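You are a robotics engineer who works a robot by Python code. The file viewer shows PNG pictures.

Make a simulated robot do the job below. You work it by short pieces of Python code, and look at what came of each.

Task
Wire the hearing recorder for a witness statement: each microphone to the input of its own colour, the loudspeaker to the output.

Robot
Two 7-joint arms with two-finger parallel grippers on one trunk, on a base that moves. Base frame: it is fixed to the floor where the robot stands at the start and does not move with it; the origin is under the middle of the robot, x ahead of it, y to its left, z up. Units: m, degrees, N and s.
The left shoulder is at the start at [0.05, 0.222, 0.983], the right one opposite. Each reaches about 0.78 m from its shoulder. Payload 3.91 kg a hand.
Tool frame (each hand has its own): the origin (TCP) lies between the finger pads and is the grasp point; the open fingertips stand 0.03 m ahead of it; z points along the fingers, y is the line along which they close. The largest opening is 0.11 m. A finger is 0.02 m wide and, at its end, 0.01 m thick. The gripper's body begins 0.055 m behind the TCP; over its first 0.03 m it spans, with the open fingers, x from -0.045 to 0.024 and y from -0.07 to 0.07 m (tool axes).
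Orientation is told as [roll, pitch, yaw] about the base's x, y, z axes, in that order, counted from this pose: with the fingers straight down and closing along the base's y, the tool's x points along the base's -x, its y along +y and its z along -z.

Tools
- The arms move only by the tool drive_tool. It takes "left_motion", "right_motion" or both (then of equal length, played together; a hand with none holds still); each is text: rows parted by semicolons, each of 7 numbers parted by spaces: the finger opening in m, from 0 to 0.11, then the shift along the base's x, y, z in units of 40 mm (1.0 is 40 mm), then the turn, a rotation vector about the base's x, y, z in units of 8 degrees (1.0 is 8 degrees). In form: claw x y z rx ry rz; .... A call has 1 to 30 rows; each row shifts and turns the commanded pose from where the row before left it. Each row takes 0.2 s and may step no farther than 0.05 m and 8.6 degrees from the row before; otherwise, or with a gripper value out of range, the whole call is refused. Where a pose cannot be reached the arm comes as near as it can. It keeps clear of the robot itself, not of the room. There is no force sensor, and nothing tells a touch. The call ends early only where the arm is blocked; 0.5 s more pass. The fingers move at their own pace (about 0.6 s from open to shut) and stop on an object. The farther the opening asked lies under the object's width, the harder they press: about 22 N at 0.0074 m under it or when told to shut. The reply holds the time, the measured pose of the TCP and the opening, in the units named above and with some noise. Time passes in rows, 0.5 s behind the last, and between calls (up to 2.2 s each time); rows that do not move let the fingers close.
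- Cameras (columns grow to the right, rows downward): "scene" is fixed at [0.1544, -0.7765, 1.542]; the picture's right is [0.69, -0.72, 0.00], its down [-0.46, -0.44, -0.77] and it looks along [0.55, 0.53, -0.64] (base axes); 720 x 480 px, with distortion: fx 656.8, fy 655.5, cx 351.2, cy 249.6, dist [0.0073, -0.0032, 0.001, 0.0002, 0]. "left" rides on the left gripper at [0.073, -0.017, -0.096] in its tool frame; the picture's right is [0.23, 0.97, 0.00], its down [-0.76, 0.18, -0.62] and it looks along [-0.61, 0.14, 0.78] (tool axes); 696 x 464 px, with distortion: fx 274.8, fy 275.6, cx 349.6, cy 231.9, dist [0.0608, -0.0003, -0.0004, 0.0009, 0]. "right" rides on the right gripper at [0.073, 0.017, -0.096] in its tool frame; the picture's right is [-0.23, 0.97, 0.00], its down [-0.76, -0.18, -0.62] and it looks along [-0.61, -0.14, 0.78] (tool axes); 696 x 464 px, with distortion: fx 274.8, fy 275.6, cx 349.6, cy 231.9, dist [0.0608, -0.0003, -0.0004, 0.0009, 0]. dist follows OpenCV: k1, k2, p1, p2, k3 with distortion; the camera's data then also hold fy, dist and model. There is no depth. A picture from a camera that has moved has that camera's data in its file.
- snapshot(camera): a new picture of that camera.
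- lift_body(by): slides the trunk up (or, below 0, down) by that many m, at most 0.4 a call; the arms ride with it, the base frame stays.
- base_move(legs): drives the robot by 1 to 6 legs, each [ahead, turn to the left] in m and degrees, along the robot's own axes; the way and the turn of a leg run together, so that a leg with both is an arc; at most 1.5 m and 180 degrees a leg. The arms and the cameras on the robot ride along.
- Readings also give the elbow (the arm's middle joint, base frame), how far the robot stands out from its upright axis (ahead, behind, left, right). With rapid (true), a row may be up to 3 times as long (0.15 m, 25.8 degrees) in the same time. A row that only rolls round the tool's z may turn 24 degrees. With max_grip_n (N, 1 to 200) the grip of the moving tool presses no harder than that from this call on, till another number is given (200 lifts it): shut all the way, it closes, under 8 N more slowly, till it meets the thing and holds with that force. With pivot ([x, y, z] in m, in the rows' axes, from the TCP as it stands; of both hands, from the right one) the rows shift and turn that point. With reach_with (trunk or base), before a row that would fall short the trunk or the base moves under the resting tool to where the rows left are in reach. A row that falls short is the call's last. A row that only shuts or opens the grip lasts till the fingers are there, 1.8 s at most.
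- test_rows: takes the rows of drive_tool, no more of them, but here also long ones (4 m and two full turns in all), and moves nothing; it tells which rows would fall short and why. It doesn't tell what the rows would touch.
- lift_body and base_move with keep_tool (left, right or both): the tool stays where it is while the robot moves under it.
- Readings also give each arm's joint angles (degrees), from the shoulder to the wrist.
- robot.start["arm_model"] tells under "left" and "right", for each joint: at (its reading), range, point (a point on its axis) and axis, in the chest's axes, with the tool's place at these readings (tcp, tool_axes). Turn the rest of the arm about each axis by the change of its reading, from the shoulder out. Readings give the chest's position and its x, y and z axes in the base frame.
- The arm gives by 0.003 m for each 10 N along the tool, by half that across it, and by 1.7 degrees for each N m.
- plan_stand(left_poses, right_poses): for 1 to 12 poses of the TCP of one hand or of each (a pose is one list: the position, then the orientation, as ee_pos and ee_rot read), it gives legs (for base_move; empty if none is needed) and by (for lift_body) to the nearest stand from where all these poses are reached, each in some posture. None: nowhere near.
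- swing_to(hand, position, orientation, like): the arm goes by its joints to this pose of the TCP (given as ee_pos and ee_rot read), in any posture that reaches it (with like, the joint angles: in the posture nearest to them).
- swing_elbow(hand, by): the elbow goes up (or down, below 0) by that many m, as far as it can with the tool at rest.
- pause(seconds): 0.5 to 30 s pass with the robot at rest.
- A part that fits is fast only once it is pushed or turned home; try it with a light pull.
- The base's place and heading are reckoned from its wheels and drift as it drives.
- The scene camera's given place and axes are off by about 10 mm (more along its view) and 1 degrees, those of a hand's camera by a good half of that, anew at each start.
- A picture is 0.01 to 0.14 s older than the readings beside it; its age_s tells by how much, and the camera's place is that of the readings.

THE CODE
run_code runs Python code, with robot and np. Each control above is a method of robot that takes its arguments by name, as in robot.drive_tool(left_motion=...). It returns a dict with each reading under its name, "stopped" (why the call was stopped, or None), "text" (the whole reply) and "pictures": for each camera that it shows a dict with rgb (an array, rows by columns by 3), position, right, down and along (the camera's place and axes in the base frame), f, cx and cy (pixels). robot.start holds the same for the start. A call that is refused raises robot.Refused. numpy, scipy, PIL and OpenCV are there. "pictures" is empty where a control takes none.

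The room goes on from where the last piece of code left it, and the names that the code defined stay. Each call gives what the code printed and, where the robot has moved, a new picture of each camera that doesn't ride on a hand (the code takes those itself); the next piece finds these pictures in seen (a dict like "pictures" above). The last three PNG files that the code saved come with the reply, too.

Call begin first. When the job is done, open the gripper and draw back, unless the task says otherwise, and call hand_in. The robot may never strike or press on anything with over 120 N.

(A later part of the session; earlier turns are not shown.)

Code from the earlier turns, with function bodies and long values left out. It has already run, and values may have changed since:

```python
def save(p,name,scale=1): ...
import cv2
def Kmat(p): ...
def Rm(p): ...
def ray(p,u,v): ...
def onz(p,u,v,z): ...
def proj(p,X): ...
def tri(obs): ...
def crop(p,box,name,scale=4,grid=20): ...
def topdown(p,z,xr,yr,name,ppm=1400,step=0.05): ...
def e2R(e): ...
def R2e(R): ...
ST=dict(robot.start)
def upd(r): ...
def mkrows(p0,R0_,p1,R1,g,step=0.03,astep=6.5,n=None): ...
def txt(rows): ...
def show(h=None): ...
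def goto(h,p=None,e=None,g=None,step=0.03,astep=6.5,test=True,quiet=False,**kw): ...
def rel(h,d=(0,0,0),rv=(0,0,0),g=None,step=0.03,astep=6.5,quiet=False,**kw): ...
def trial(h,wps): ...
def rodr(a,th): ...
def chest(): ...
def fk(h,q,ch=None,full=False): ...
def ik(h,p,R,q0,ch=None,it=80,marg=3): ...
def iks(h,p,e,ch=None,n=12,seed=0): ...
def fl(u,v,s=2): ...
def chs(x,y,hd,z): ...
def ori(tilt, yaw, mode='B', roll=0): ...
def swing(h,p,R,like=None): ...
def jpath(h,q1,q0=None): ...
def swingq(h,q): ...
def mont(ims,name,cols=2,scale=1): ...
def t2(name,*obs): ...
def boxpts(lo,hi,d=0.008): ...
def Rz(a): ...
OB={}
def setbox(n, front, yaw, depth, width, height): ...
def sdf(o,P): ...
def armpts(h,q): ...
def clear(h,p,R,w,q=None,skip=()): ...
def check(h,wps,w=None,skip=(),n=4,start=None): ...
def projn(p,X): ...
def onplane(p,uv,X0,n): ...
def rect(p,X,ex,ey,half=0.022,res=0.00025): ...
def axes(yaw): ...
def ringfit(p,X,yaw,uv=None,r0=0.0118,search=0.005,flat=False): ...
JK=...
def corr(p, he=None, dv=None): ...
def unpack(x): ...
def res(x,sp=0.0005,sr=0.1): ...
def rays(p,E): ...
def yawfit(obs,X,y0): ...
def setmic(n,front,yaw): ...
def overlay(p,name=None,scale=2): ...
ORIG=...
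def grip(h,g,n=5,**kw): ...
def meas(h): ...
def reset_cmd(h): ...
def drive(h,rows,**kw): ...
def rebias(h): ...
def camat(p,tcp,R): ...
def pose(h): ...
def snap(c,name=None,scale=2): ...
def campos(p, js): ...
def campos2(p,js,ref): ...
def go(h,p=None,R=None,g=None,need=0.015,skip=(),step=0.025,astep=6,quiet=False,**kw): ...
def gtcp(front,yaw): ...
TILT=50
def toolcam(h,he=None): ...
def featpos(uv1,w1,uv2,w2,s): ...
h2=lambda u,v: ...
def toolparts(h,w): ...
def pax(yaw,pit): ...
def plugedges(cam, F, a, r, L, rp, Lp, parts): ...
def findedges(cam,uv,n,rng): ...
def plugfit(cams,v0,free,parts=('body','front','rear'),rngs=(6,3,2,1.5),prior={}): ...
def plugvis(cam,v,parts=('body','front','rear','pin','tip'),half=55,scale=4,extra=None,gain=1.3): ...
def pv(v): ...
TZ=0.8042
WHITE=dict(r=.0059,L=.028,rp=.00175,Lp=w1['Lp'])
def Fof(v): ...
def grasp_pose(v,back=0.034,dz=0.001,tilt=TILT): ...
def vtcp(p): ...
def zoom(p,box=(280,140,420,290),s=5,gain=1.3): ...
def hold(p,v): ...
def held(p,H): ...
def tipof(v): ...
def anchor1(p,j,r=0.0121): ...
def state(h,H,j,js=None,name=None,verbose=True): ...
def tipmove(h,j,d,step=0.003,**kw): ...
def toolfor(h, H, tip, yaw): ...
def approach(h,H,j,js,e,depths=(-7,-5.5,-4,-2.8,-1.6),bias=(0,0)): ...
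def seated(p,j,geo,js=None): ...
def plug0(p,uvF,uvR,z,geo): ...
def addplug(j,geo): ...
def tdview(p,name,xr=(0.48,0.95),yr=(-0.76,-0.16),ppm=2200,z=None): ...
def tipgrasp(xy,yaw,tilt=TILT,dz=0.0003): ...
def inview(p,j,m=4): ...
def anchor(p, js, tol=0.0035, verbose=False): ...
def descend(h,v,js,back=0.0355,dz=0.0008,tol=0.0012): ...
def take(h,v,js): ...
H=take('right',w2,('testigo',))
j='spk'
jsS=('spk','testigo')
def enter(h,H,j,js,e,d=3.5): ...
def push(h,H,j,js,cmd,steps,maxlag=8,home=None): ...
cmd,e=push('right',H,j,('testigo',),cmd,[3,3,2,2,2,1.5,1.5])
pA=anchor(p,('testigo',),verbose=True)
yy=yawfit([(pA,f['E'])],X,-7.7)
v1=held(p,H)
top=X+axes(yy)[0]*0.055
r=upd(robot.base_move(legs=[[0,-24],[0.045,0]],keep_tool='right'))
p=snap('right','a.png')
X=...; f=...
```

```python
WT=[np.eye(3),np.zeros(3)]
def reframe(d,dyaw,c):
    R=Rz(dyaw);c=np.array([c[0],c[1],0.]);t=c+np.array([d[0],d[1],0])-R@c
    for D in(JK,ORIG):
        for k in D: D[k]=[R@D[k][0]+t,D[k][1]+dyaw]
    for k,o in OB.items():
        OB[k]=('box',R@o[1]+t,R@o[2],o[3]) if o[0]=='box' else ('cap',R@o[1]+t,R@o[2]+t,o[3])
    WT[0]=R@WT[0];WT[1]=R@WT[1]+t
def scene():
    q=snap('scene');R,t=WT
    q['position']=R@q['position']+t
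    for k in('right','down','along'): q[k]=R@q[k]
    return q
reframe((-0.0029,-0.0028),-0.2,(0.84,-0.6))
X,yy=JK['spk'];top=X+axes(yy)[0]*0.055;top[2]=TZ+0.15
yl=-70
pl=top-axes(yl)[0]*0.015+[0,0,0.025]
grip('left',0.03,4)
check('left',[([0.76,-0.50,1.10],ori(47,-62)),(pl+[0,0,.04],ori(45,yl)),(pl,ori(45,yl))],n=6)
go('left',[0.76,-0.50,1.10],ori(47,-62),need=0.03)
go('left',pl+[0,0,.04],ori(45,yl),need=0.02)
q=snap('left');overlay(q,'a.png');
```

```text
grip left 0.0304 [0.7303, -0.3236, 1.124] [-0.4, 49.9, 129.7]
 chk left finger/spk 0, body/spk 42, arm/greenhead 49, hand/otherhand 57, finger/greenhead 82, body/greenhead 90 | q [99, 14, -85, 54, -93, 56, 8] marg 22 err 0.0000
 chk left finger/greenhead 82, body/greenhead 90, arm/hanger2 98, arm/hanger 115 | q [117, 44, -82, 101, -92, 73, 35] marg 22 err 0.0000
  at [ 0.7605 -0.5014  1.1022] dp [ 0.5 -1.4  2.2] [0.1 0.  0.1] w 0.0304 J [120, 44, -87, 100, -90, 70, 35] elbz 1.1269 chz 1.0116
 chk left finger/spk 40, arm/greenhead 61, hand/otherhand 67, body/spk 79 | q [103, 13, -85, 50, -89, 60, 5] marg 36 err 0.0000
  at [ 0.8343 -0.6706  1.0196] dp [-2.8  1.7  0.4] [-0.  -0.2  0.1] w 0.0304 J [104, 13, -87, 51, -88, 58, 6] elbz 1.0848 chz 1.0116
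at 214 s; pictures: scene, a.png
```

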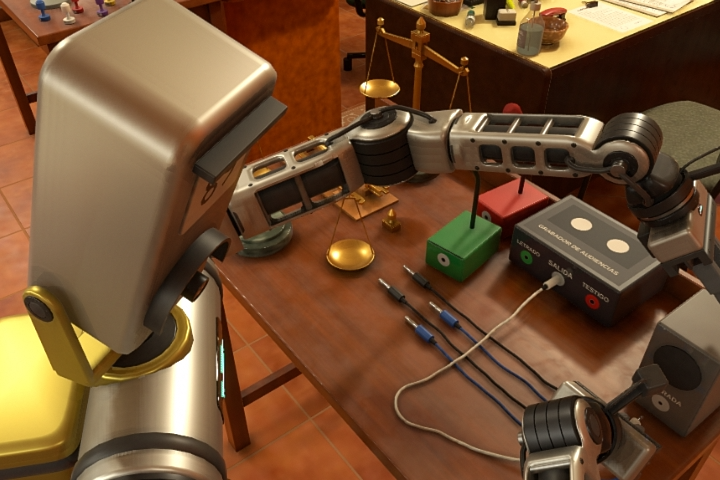

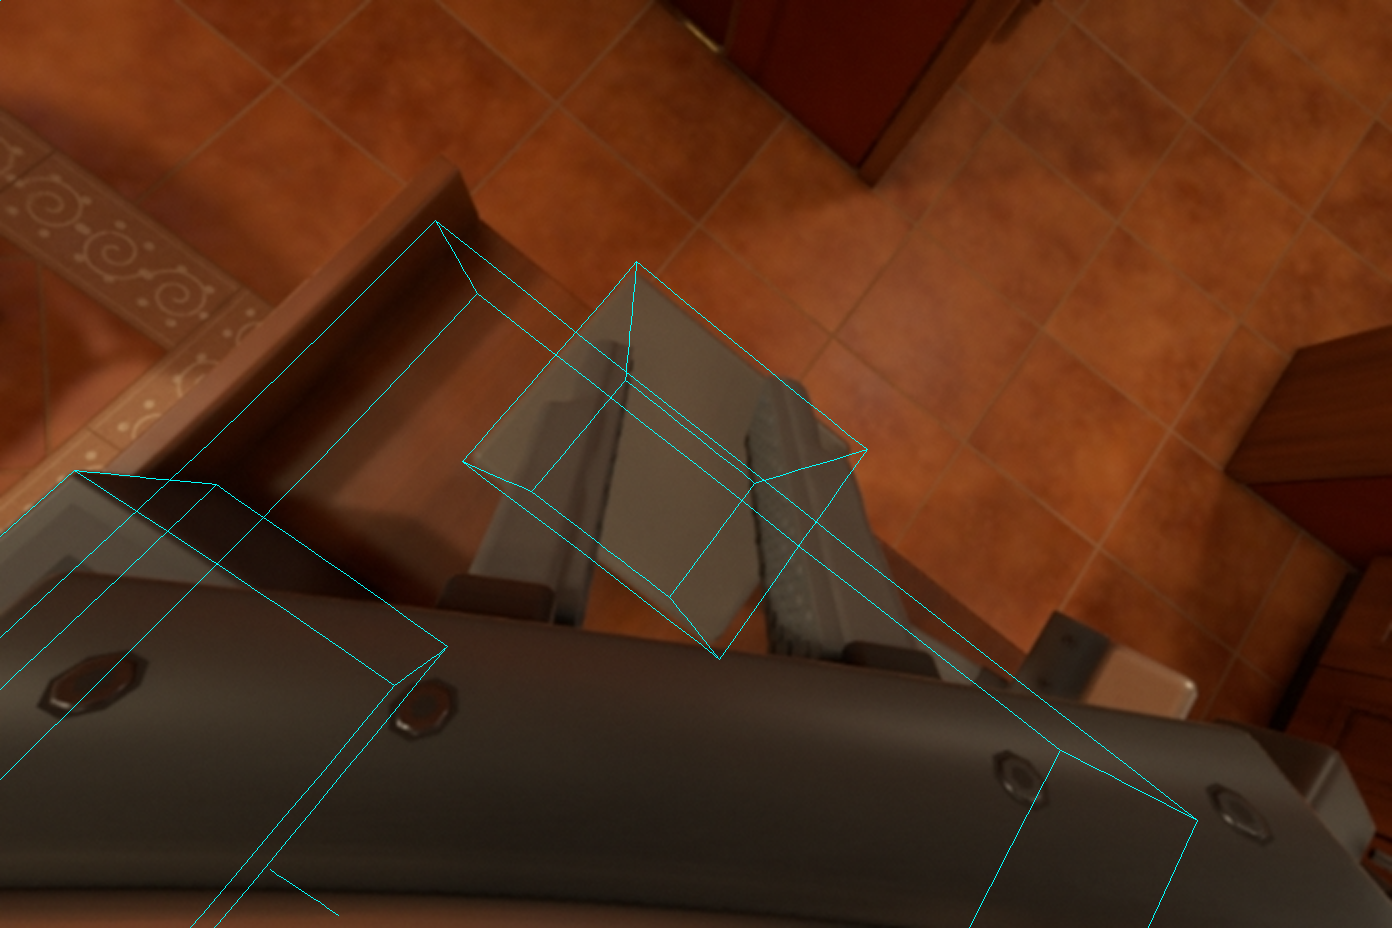

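```python
def pressdown(h,zstart,over=0.007,maxn=14):
    p0,R0_=pose(h);rel(h,(0,0,zstart-p0[2]),step=0.008,quiet=True)
    zs=[];c=0;lag0=[]
    for k in range(maxn):
        z=ST[h+'_ee_pos'][2];zs.append(z-c);base=np.mean(zs[:3]);lag=z-c-base
        print('cmd %.1f z %.4f lag %.1f'%(c*1000,z,lag*1000),ST[h+'_ee_rot'])
        if k>=3 and lag>over-0.001: break
        rel(h,(0,0,-0.002),quiet=True);c-=0.002
pressdown('left',0.987)
q=snap('left');p=snap('right');mont([q,p],'a.png')
```

```text
cmd 0.0 z 0.9848 lag 0.0 [-0.3, 45.2, 109.8]
cmd -2.0 z 0.9832 lag 0.2 [-0.3, 45.2, 109.8]
cmd -4.0 z 0.9802 lag -0.5 [-0.3, 45.2, 109.8]
cmd -6.0 z 0.9787 lag -0.0 [-0.3, 45.2, 109.8]
cmd -8.0 z 0.9775 lag 0.8 [-0.3, 45.2, 109.8]
cmd -10.0 z 0.9754 lag 0.7 [-0.3, 45.2, 109.8]
cmd -12.0 z 0.9753 lag 2.6 [-0.3, 45.3, 109.8]
cmd -14.0 z 0.9753 lag 4.6 [-0.2, 45.6, 110.0]
cmd -16.0 z 0.9751 lag 6.4 [-0.1, 45.8, 110.2]
at 219 s; pictures: scene, a.png
```

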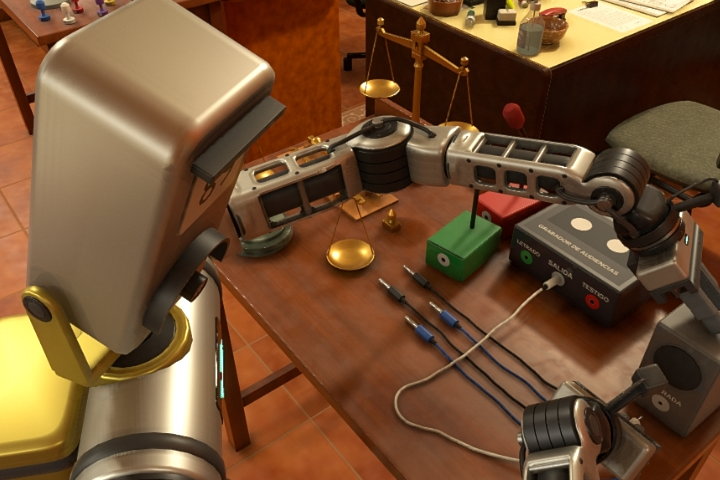

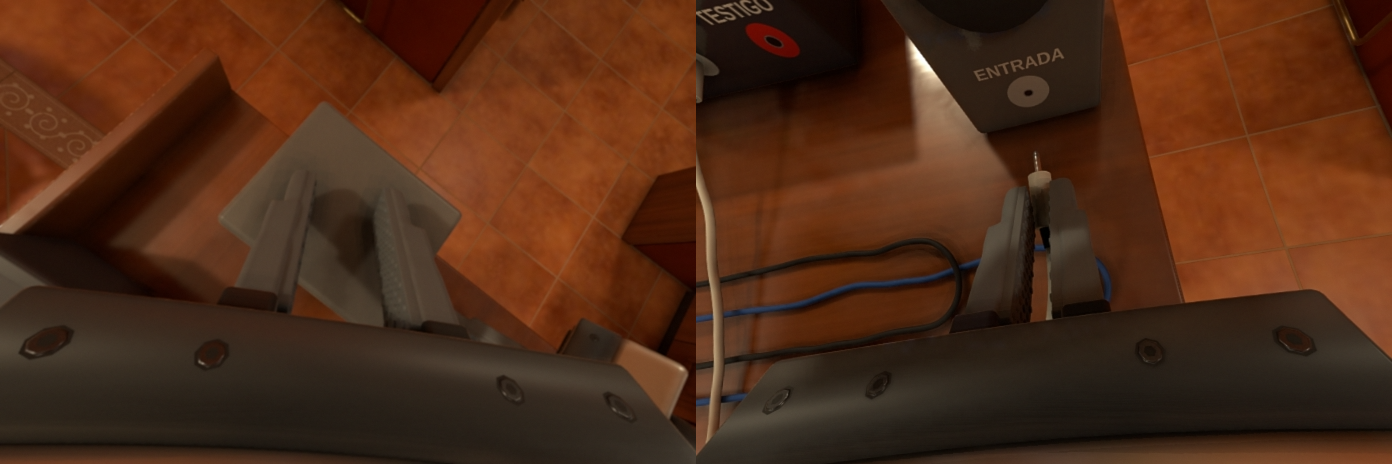

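```python
rel('left',(0,0,-0.002),quiet=True)
p=snap('right');pA=anchor(p,('testigo',),verbose=True);f=ringfit(pA,*JK['spk']);X=onz(pA,*f['uv'],0.8355);print((X-JK['spk'][0])*1000,yawfit([(pA,f['E'])],X,-8));JK['spk'][0]=X
a,ex,ez=axes(JK[j][1])
check('right',[toolfor('right',H,JK[j][0]+a*0.018,JK[j][1])],n=5)
pt,Rt=toolfor('right',H,JK[j][0]-a*0.013,JK[j][1]);go('right',pt,Rt,step=0.008,need=0.01)
e,v,q,im=state('right',H,j,jsS)
e,ims=approach('right',H,j,jsS,e,bias=(0,0.6))
e,im=enter('right',H,j,jsS,e-[0,0,0.6]);ims.append(im);cmd=-1.6+3.5
if e[0]>0.8:
    tipmove('right',j,(3,0,0),step=0.0015);cmd+=3;e,v,q,im=state('right',H,j,jsS);ims.append(im)
mont(ims[-3:],'a.png',3,0.8)
```

```text
anchor ['testigo'] [-0.7  0.7  0.8]
[-0.4676 -0.2278  0.    ] -8.197181705242437
 chk right finger/spk 4, hand/otherhand 21, finger/table 25, cam/spk 37, body/table 53 | q [82, 24, -86, 85, -131, 51, 46] marg 30 err 0.0000
 chk right finger/table 25, finger/spk 35, hand/otherhand 39, body/table 53 | q [81, 29, -85, 94, -133, 53, 49] marg 30 err 0.0000
  at [ 0.7251 -0.6709  0.8535] dp [ 1.6 -1.   1.1] [-0.  -0.3  0.1] w 0.0102 J [80, 29, -84, 94, -134, 54, 48] elbz 0.9675 chz 1.0128
tip: depth -12.70 right 2.06 up 1.29 | yaw 0.1 pit 0.2 | slip fwd 0.06 right 0.16 | vis-meas [-1.1  0.4  0.4] w 0.0102
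tip: depth -7.28 right -0.24 up 0.12 | yaw 0.1 pit 0.3 | slip fwd 0.04 right 0.15 | vis-meas [-1.6  0.6  0.6] w 0.0102
tip: depth -5.60 right -0.01 up 0.32 | yaw 0.0 pit 0.2 | slip fwd 0.06 right 0.18 | vis-meas [-0.5 -0.3 -0.1] w 0.0102
tip: depth -4.28 right -0.50 up 0.02 | yaw 0.1 pit 0.3 | slip fwd 0.07 right 0.19 | vis-meas [-1.5 -0.4  0.6] w 0.0102
tip: depth -3.07 right 0.42 up 0.40 | yaw 0.1 pit 0.3 | slip fwd 0.05 right 0.18 | vis-meas [-1.3  0.6  0.3] w 0.0102
tip: depth -2.64 right 0.67 up 1.24 | yaw 0.2 pit 0.2 | slip fwd 0.03 right 0.20 | vis-meas [-0.7 -0.8  0.7] w 0.0102
tip: depth 2.15 right -0.28 up 0.41 | yaw 0.1 pit 0.2 | slip fwd 0.03 right 0.17 | vis-meas [-2.1  0.7  0.2] w 0.0102
tip: depth 3.28 right -0.35 up 0.60 | yaw -0.2 pit 0.0 | slip fwd 0.04 right 0.21 | vis-meas [-1.1  0.1  0.7] w 0.0102
at 226 s; pictures: scene, a.png
```

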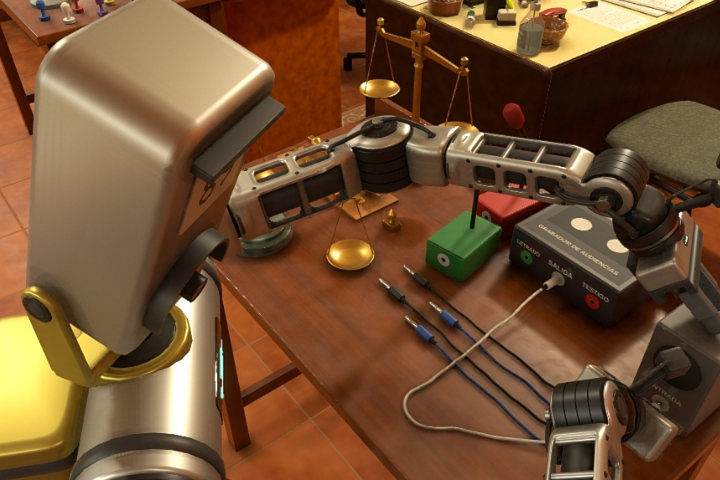

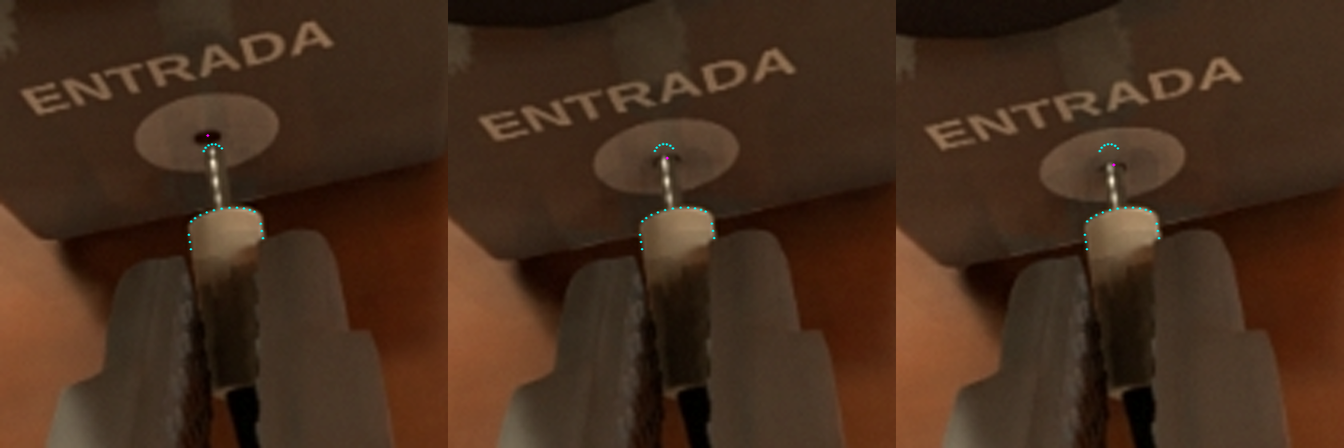

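```python
cmd,e=push('right',H,j,('testigo',),cmd,[3,3,2,2,2,1.5,1.5,1.5],maxlag=9)
```

```text
cmd 7.9 tip: depth 6.78 right -0.27 up 0.53 | yaw -0.2 pit 0.1 | slip fwd -0.03 right 0.18 | vis-meas [-1.8  0.3  0.5] w 0.0102
     device slid -0.32 (q 0.08 r 12.22) ['testigo']
cmd 10.9 tip: depth 8.77 right -0.81 up 0.51 | yaw -0.2 pit -0.2 | slip fwd 0.02 right 0.20 | vis-meas [-1.4 -0.3  0.2] w 0.0102
     device slid 0.15 (q 0.08 r 12.15) ['testigo']
cmd 12.9 tip: depth 8.61 right -0.40 up 0.54 | yaw -0.4 pit -0.4 | slip fwd 0.02 right 0.20 | vis-meas [-0.7 -0.1 -0.4] w 0.0102
     device slid -0.57 (q 0.10 r 12.31) ['testigo']
cmd 14.9 tip: depth 8.82 right -0.28 up 0.34 | yaw -0.4 pit -0.2 | slip fwd 0.00 right 0.23 | vis-meas [-2.1  1.2  0.2] w 0.0102
     device slid -0.81 (q 0.08 r 12.28) ['testigo']
cmd 16.9 tip: depth 11.04 right 0.07 up 0.87 | yaw -0.3 pit -0.2 | slip fwd -0.04 right 0.21 | vis-meas [-2.4  1.5  0.1] w 0.0102
     device slid -0.64 (q 0.20 r 12.30) ['testigo']
cmd 18.4 tip: depth 13.30 right -0.44 up 0.72 | yaw -0.2 pit -0.3 | slip fwd 0.01 right 0.22 | vis-meas [-1.   1.5  1.7] w 0.0102
     device slid -0.35 (q 0.36 r 12.21) ['testigo']
cmd 19.9 tip: depth 13.63 right -0.39 up 0.41 | yaw -0.2 pit -0.5 | slip fwd -0.03 right 0.23 | vis-meas [-0.4 -0.3 -0.2] w 0.0102
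     device slid -0.19 (q 0.48 r 12.20) ['testigo']
at 231 s; pictures: scene, a.png
```

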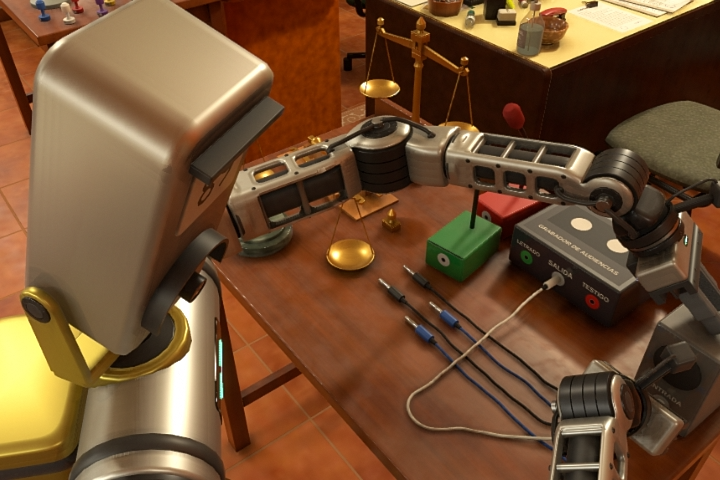

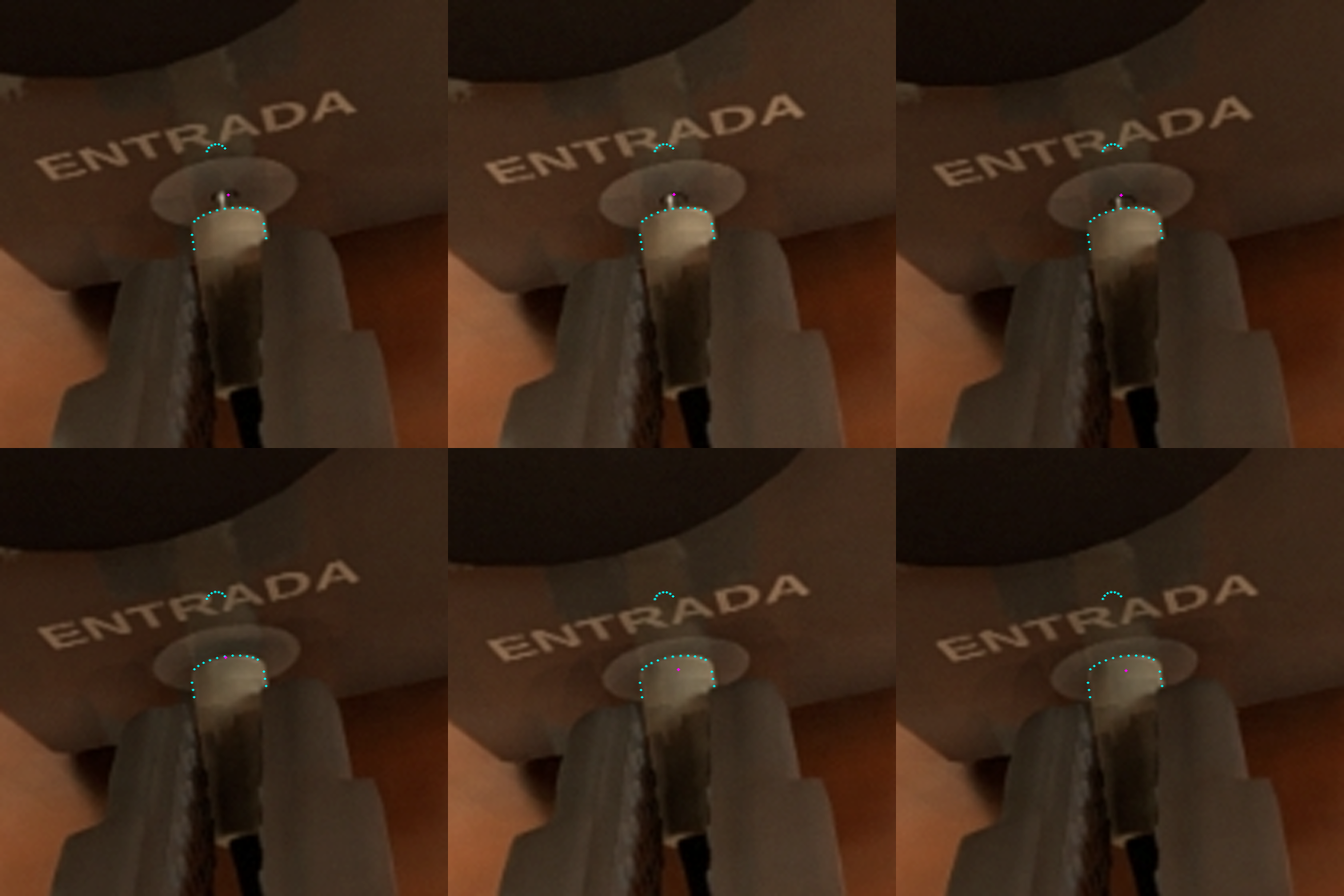

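```python
def imshift(p,q,box):
    x0,y0,x1,y1=box;A=cv2.cvtColor(p['rgb'],cv2.COLOR_RGB2GRAY).astype('f4');B=cv2.cvtColor(q['rgb'],cv2.COLOR_RGB2GRAY).astype('f4')
    Wm=np.array([[1,0,x0],[0,1,y0]],'f4');cc,Wm=cv2.findTransformECC(A[y0:y1,x0:x1],B,Wm,cv2.MOTION_TRANSLATION,(3,100,1e-5),None,1);return Wm[:,2]-[x0,y0]
q0=snap('right');lag=cmd-13.8
for d in(-lag+0.5,-2.5,2):
    tipmove('right',j,(d,0,0),step=0.0012);q1=snap('right');print(d,'ring shift px',imshift(q0,q1,(315,158,380,169)),ST['right_ee_pos'])
grip('right',0.03,3)
rel('right',-a*0.02+[0,0,0.022],step=0.008)
rel('left',(0,0,0.012),step=0.004,quiet=True);rel('left',(0,0,0.04),step=0.015)
addplug('spk',WHITE)
go('right',[0.68,-0.62,0.90],ori(TILT,-8),g=0.05)
p=snap('right','a.png');save(seated(p,'spk',WHITE,('testigo',)),'b.png')
```

```text
-5.599999999999998 ring shift px [-0.1122 -0.2949] [0.7526, -0.6723, 0.8528]
-2.5 ring shift px [-0.0018 -0.5925] [0.7524, -0.6721, 0.8526]
2 ring shift px [-0.0746 -0.6197] [0.7524, -0.6722, 0.8526]
  grip right 0.0302 [0.7504, -0.6716, 0.8524] [0.0, 50.0, 171.9]
right [0.7318, -0.6691, 0.8737] [0.0, 50.0, 171.9] w 0.0302 J [81.7, 27.7, -82.0, 92.8, -130.6, 55.8, 46.0] elb [0.3289, -0.7675, 0.9779]
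left [0.8356, -0.6705, 1.021] [-0.3, 45.1, 109.9] w 0.0304 J [103.9, 12.7, -86.4, 50.3, -87.6, 58.7, 5.2] elb [0.6958, -0.2819, 1.083]
 chk right finger/plug_spk 23, hand/otherhand 39, finger/spk 41, finger/table 53 | q [86, 32, -84, 110, -132, 65, 58] marg 32 err 0.0000
  at [ 0.6789 -0.6197  0.9007] dp [-1.1  0.3  0.7] [0.  0.1 0. ] w 0.0499 J [83, 31, -81, 110, -134, 66, 57] elbz 0.9889 chz 1.0146
spk shoulder vs ring: fwd -1.82 right -0.66
at 239 s; pictures: scene, a.png, b.png
```

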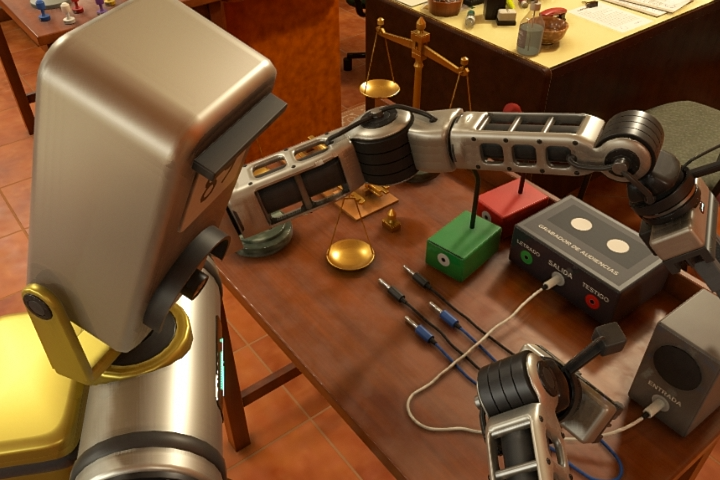

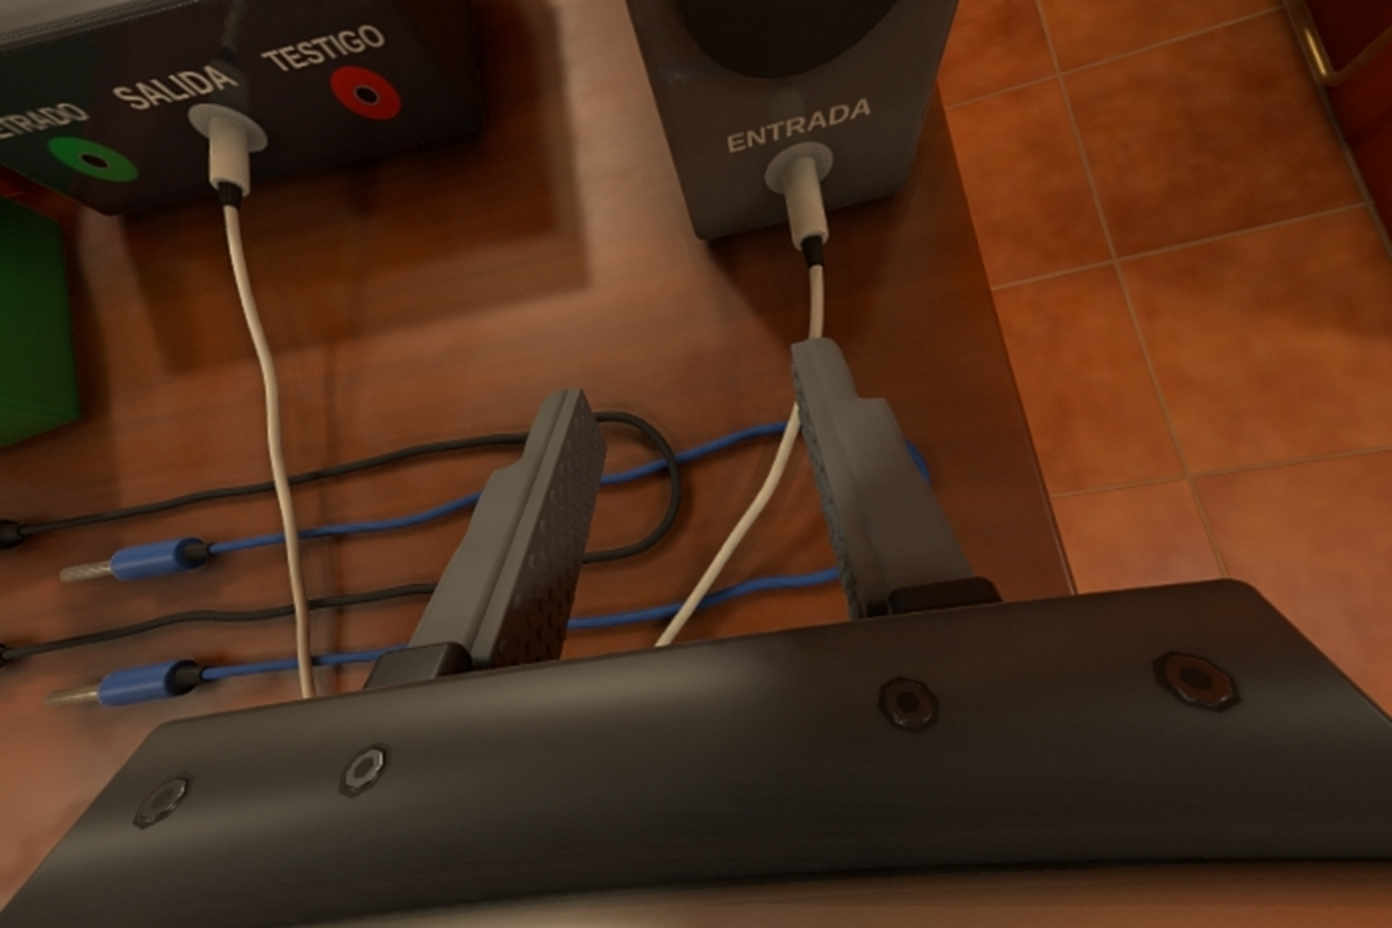

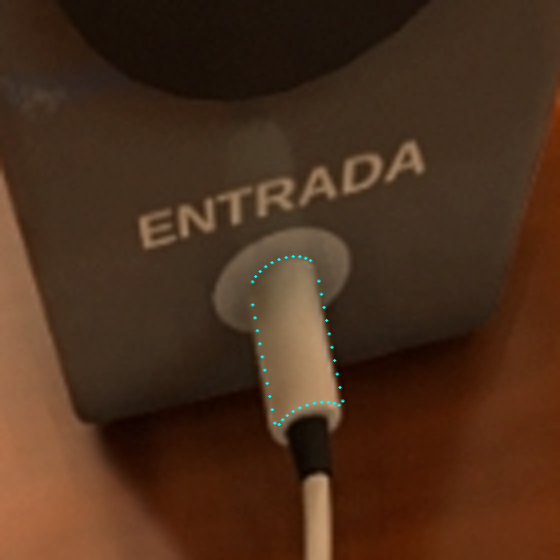

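```python
go('left',[0.78,-0.55,1.11],ori(47,-62),need=0.03)
go('left',[0.72,-0.36,1.14],ori(48,-50),need=0.03)
go('right',[0.70,-0.55,0.93],ori(50,-8),need=0.03)
r=upd(robot.base_move(legs=[[0,24.5]],keep_tool='right'));print(r['stopped'],ST['robot x, y, heading'],ST['chest position']);show()
go('right',[0.76,-0.46,0.93],ori(55,-5),g=0.11,need=0.03)
def register(h,js,apply=True,ps=None):
    ps=[snap(h)] if ps is None else ps;D=[];Y=[];Xs=[]
    for p in ps:
      for jj in js:
        if not inview(p,jj): continue
        f=ringfit(p,*JK[jj],search=.009);X=onz(p,*f['uv'],JK[jj][0][2]);f=ringfit(p,X,JK[jj][1]);X=onz(p,*f['uv'],JK[jj][0][2]);y=yawfit([(p,f['E'])],X,JK[jj][1])
        print(jj,np.round((X-JK[jj][0])*1000,1),'r %.2f q %.2f dyaw %.2f'%(f['r']*1000,f['q'],y-JK[jj][1]))
        if f['q']<.15: D.append(X-JK[jj][0]);Y.append(y-JK[jj][1]);Xs.append(JK[jj][0])
    if apply: reframe(np.mean(D,0),np.mean(Y),np.mean(Xs,0))
    return ps[-1]
p=register('right',('letrado','testigo'));overlay(p,'a.png');
```

```text
chk left finger/spk 53, hand/otherhand 58, arm/greenhead 66, body/spk 96 | q [116, 35, -84, 87, -92, 70, 31] marg 40 err 0.0000
  at [ 0.7824 -0.5504  1.1062] dp [ 2.4 -0.4 -3.8] [ 0.1  0.2 -0.2] w 0.0304 J [119, 35, -88, 86, -89, 68, 30] elbz 1.1336 chz 1.0121
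 chk left body/greenhead 109, finger/greenhead 110, hand/otherhand 111, arm/hanger2 124 | q [129, 63, -77, 118, -85, 88, 46] marg 26 err 0.0000
  at [ 0.7182 -0.3598  1.1407] dp [-1.8  0.2  0.7] [-0.2  0.   0.4] w 0.0304 J [134, 63, -83, 119, -84, 86, 47] elbz 1.1242 chz 1.015
 chk right finger/plug_spk 73, finger/table 80, finger/spk 80, body/table 108 | q [92, 19, -85, 107, -131, 71, 66] marg 31 err 0.0000
  at [ 0.6996 -0.5499  0.9276] dp [-0.4  0.1 -2.4] [ 0.1  0.1 -0.2] w 0.0499 J [87, 18, -80, 107, -134, 74, 63] elbz 1.0052 chz 1.015
None [0.2655, -0.2997, -10.9] [0.2671, -0.3027, 1.0188]
left [0.7017, -0.1625, 1.1397] [0.3, 48.1, 155.5] w 0.0304 J [133.9, 63.5, -83.4, 119.6, -83.7, 85.2, 46.7] elb [0.5132, 0.1411, 1.1234]
right [0.7033, -0.5459, 0.9273] [0.2, 50.3, 172.5] w 0.0499 J [84.8, 50.7, -77.2, 129.4, -135.4, 84.7, 73.8] elb [0.4346, -0.7814, 1.0041]
 chk right finger/spk 70, finger/green 80, finger/plug_spk 99, finger/table 100 | q [94, 32, -90, 117, -141, 81, 83] marg 16 err 0.0000
  at [ 0.7609 -0.4606  0.9284] dp [ 0.9 -0.6 -1.6] [0.1 0.1 0.2] w 0.1101 J [84, 31, -80, 117, -145, 86, 77] elbz 0.9937 chz 1.0188
letrado [1.9 3.9 0. ] r 12.18 q 0.13 dyaw 0.26
testigo [2.5 3.5 0. ] r 12.14 q 0.07 dyaw 0.03
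at 250 s; pictures: scene, a.png
```

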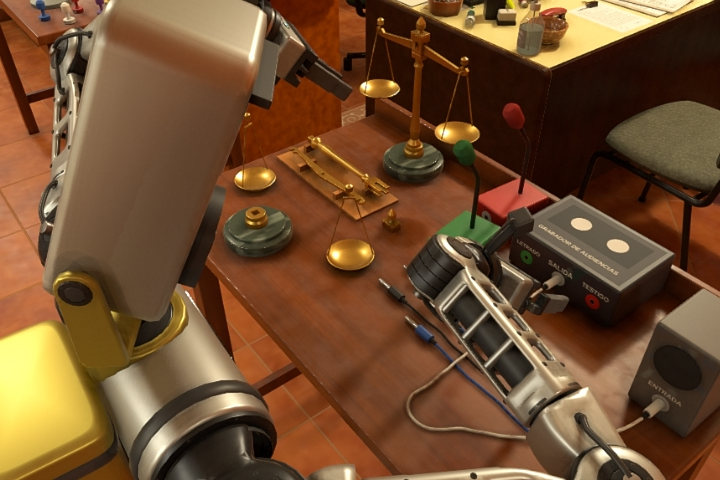

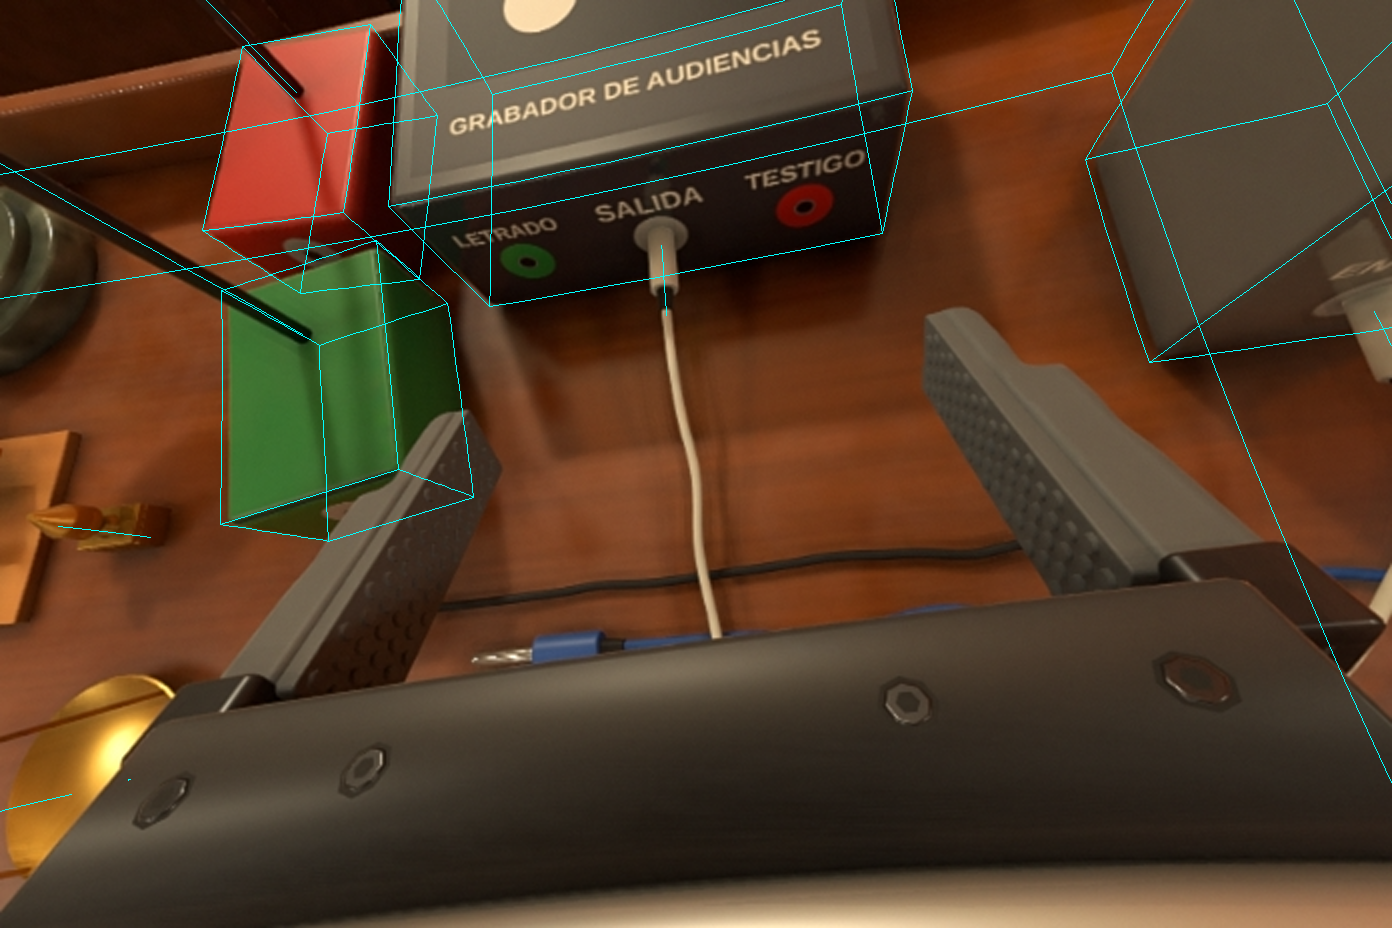

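```python
go('right',[0.66,-0.47,1.02],ori(35,0),need=0.03)
p=snap('right');tdview(p,'a.png');
s_=scene();tdview(s_,'b.png');
```

```text
chk right finger/green 97, finger/spk 107, finger/table 114, finger/greenhead 126 | q [112, 38, -80, 121, -97, 91, 73] marg 22 err 0.0000
  at [ 0.6583 -0.4685  1.0232] dp [-1.7  1.5  3.2] [-0.1 -0.1  0. ] w 0.1101 J [102, 35, -67, 121, -101, 101, 71] elbz 1.0751 chz 1.0159
at 252 s; pictures: scene, a.png, b.png
```

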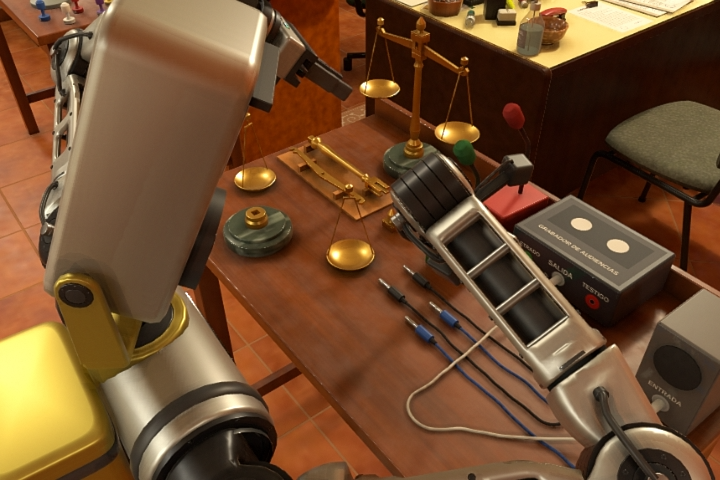

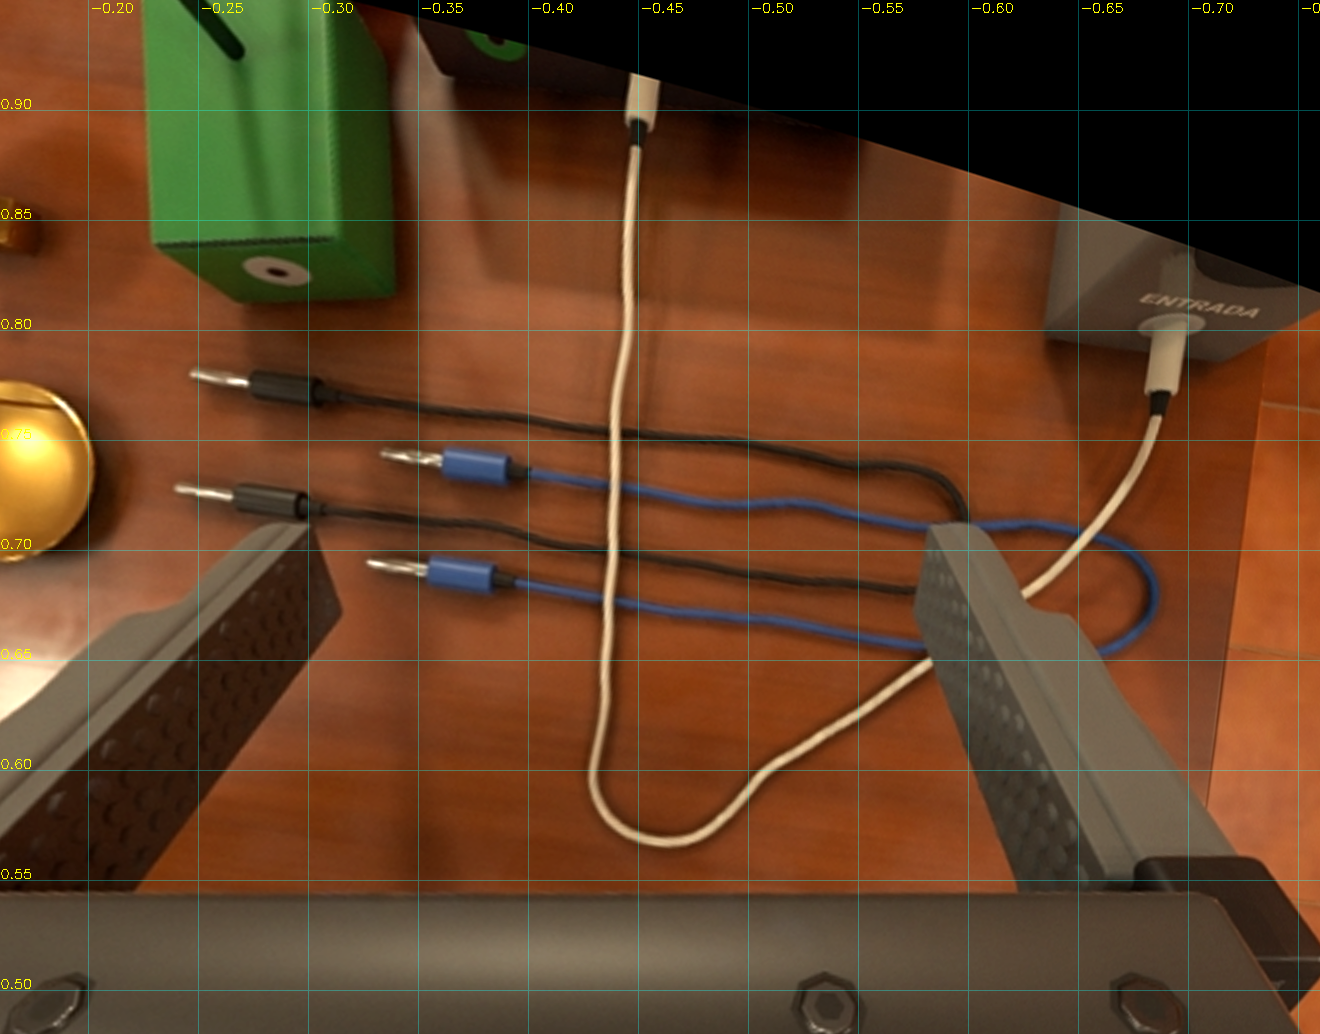

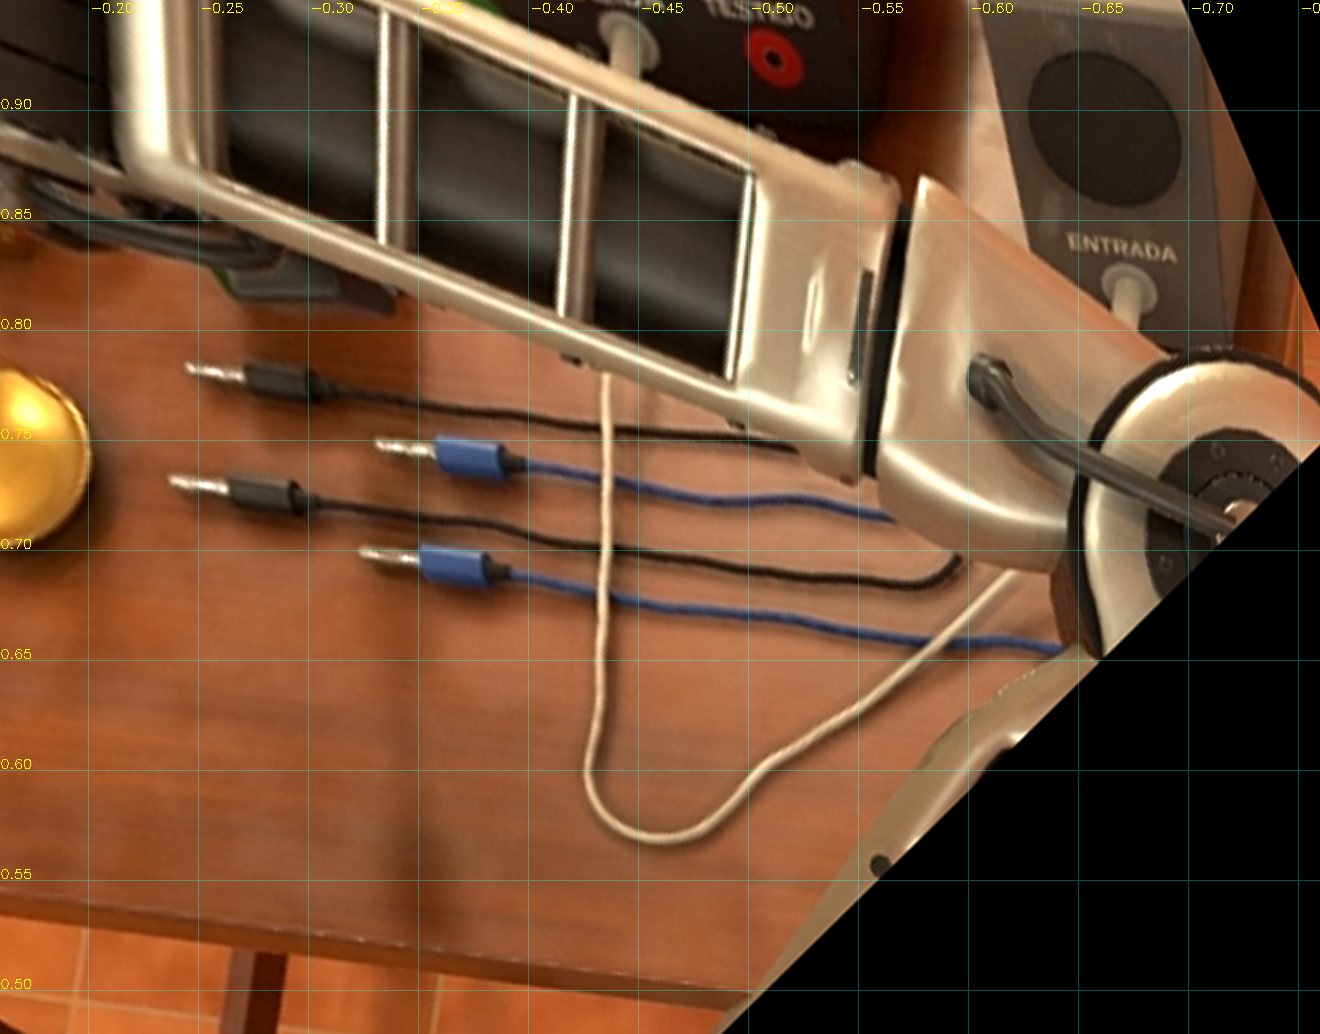

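```python
grip('right',0.02,4)
pg,Rg=tipgrasp((0.7125,-0.4385),0,tilt=38,dz=0.0022)
go('right',pg+[0,0,0.05],Rg,need=0.012)
go('right',pg+[0,0,0.010],Rg,need=0.003,step=0.012)
p=snap('right');tdview(p,'a.png',xr=(0.66,0.80),yr=(-0.53,-0.35),ppm=5000,z=TZ+.006);print(pg,vtcp(p))
```

```text
grip right 0.0199 [0.6597, -0.4679, 1.0241] [-0.1, 35.1, 180.0]
 chk right finger/table 52, body/table 97, finger/green 119, finger/plug_salida 133 | q [99, 32, -96, 121, -122, 79, 83] marg 19 err 0.0000
  at [ 0.6996 -0.4388  0.8772] dp [-1.2 -0.3 -5.4] [-0.2  0.  -0.2] w 0.0199 J [86, 31, -84, 121, -128, 88, 78] elbz 1.0034 chz 1.0167
 chk right finger/table 12, body/table 57, finger/green 118, finger/plug_salida 129 | q [86, 32, -91, 121, -132, 82, 81] marg 23 err 0.0000
  at [ 0.702  -0.4404  0.8448] dp [ 1.2 -1.9  2.2] [ 0.2  0.3 -0.1] w 0.0199 J [82, 32, -87, 121, -133, 84, 79] elbz 0.9806 chz 1.0167
[ 0.7008 -0.4385  0.8326] [ 0.7009 -0.4414  0.8445]
at 257 s; pictures: scene, a.png
```

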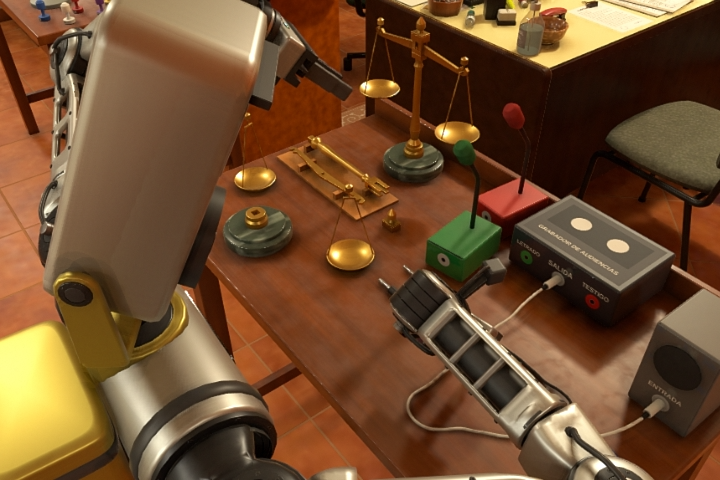

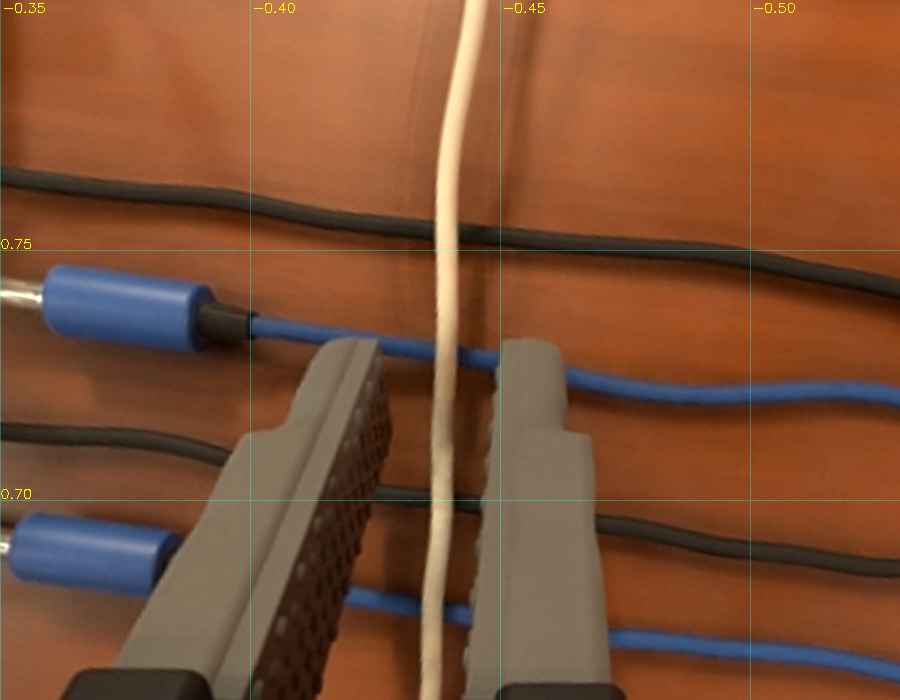

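```python
rel('right',(0.001,0.002,-0.0125),step=0.005)
grip('right',0.0,5)
rel('right',(0.008,0,0.022),step=0.008)
p=snap('right')
def pinchpose(xyz,yaw,tilt):
    p_,R_=tipgrasp(xyz[:2],yaw,tilt,0);p_[2]+=xyz[2];return p_,R_
if ST['right_width']>0.0012:
    go('right',*pinchpose((0.732,-0.50,0.022),14,38),step=0.012)
    go('right',*pinchpose((0.762,-0.548,0.012),25,38),step=0.012,need=0.008)
q=snap('right');mont([p,q],'a.png')
```

```text
right [0.7019, -0.4382, 0.8321] [-0.1, 37.7, 179.8] w 0.0199 J [80.9, 31.4, -87.8, 120.2, -134.9, 83.9, 79.4] elb [0.5064, -0.7153, 0.9748]
  grip right 0.0031 [0.7019, -0.4382, 0.8321] [-0.2, 37.8, 179.6]
right [0.7104, -0.4392, 0.8549] [-0.1, 37.6, 179.7] w 0.0031 J [83.1, 30.9, -85.4, 118.7, -131.3, 84.8, 77.3] elb [0.5092, -0.7127, 0.985]
 chk right finger/table 22, body/table 67, body/spk 93, cam/spk 102 | q [85, 47, -88, 119, -123, 66, 53] marg 24 err 0.0000
  at [ 0.7215 -0.5028  0.8538] dp [0.9 0.  1.4] [ 0.4 -0.5  0.1] w 0.0031 J [82, 47, -84, 119, -124, 67, 52] elbz 0.9886 chz 1.0167
 chk right finger/table 12, body/spk 30, body/plug_spk 42, cam/spk 47 | q [81, 53, -84, 108, -109, 55, 23] marg 28 err 0.0000
  at [ 0.7509 -0.552   0.8423] dp [-0.5  1.  -0.1] [-0.2  0.  -0.1] w 0.0031 J [82, 52, -85, 108, -109, 55, 24] elbz 0.9904 chz 1.0163
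at 263 s; pictures: scene, a.png
```

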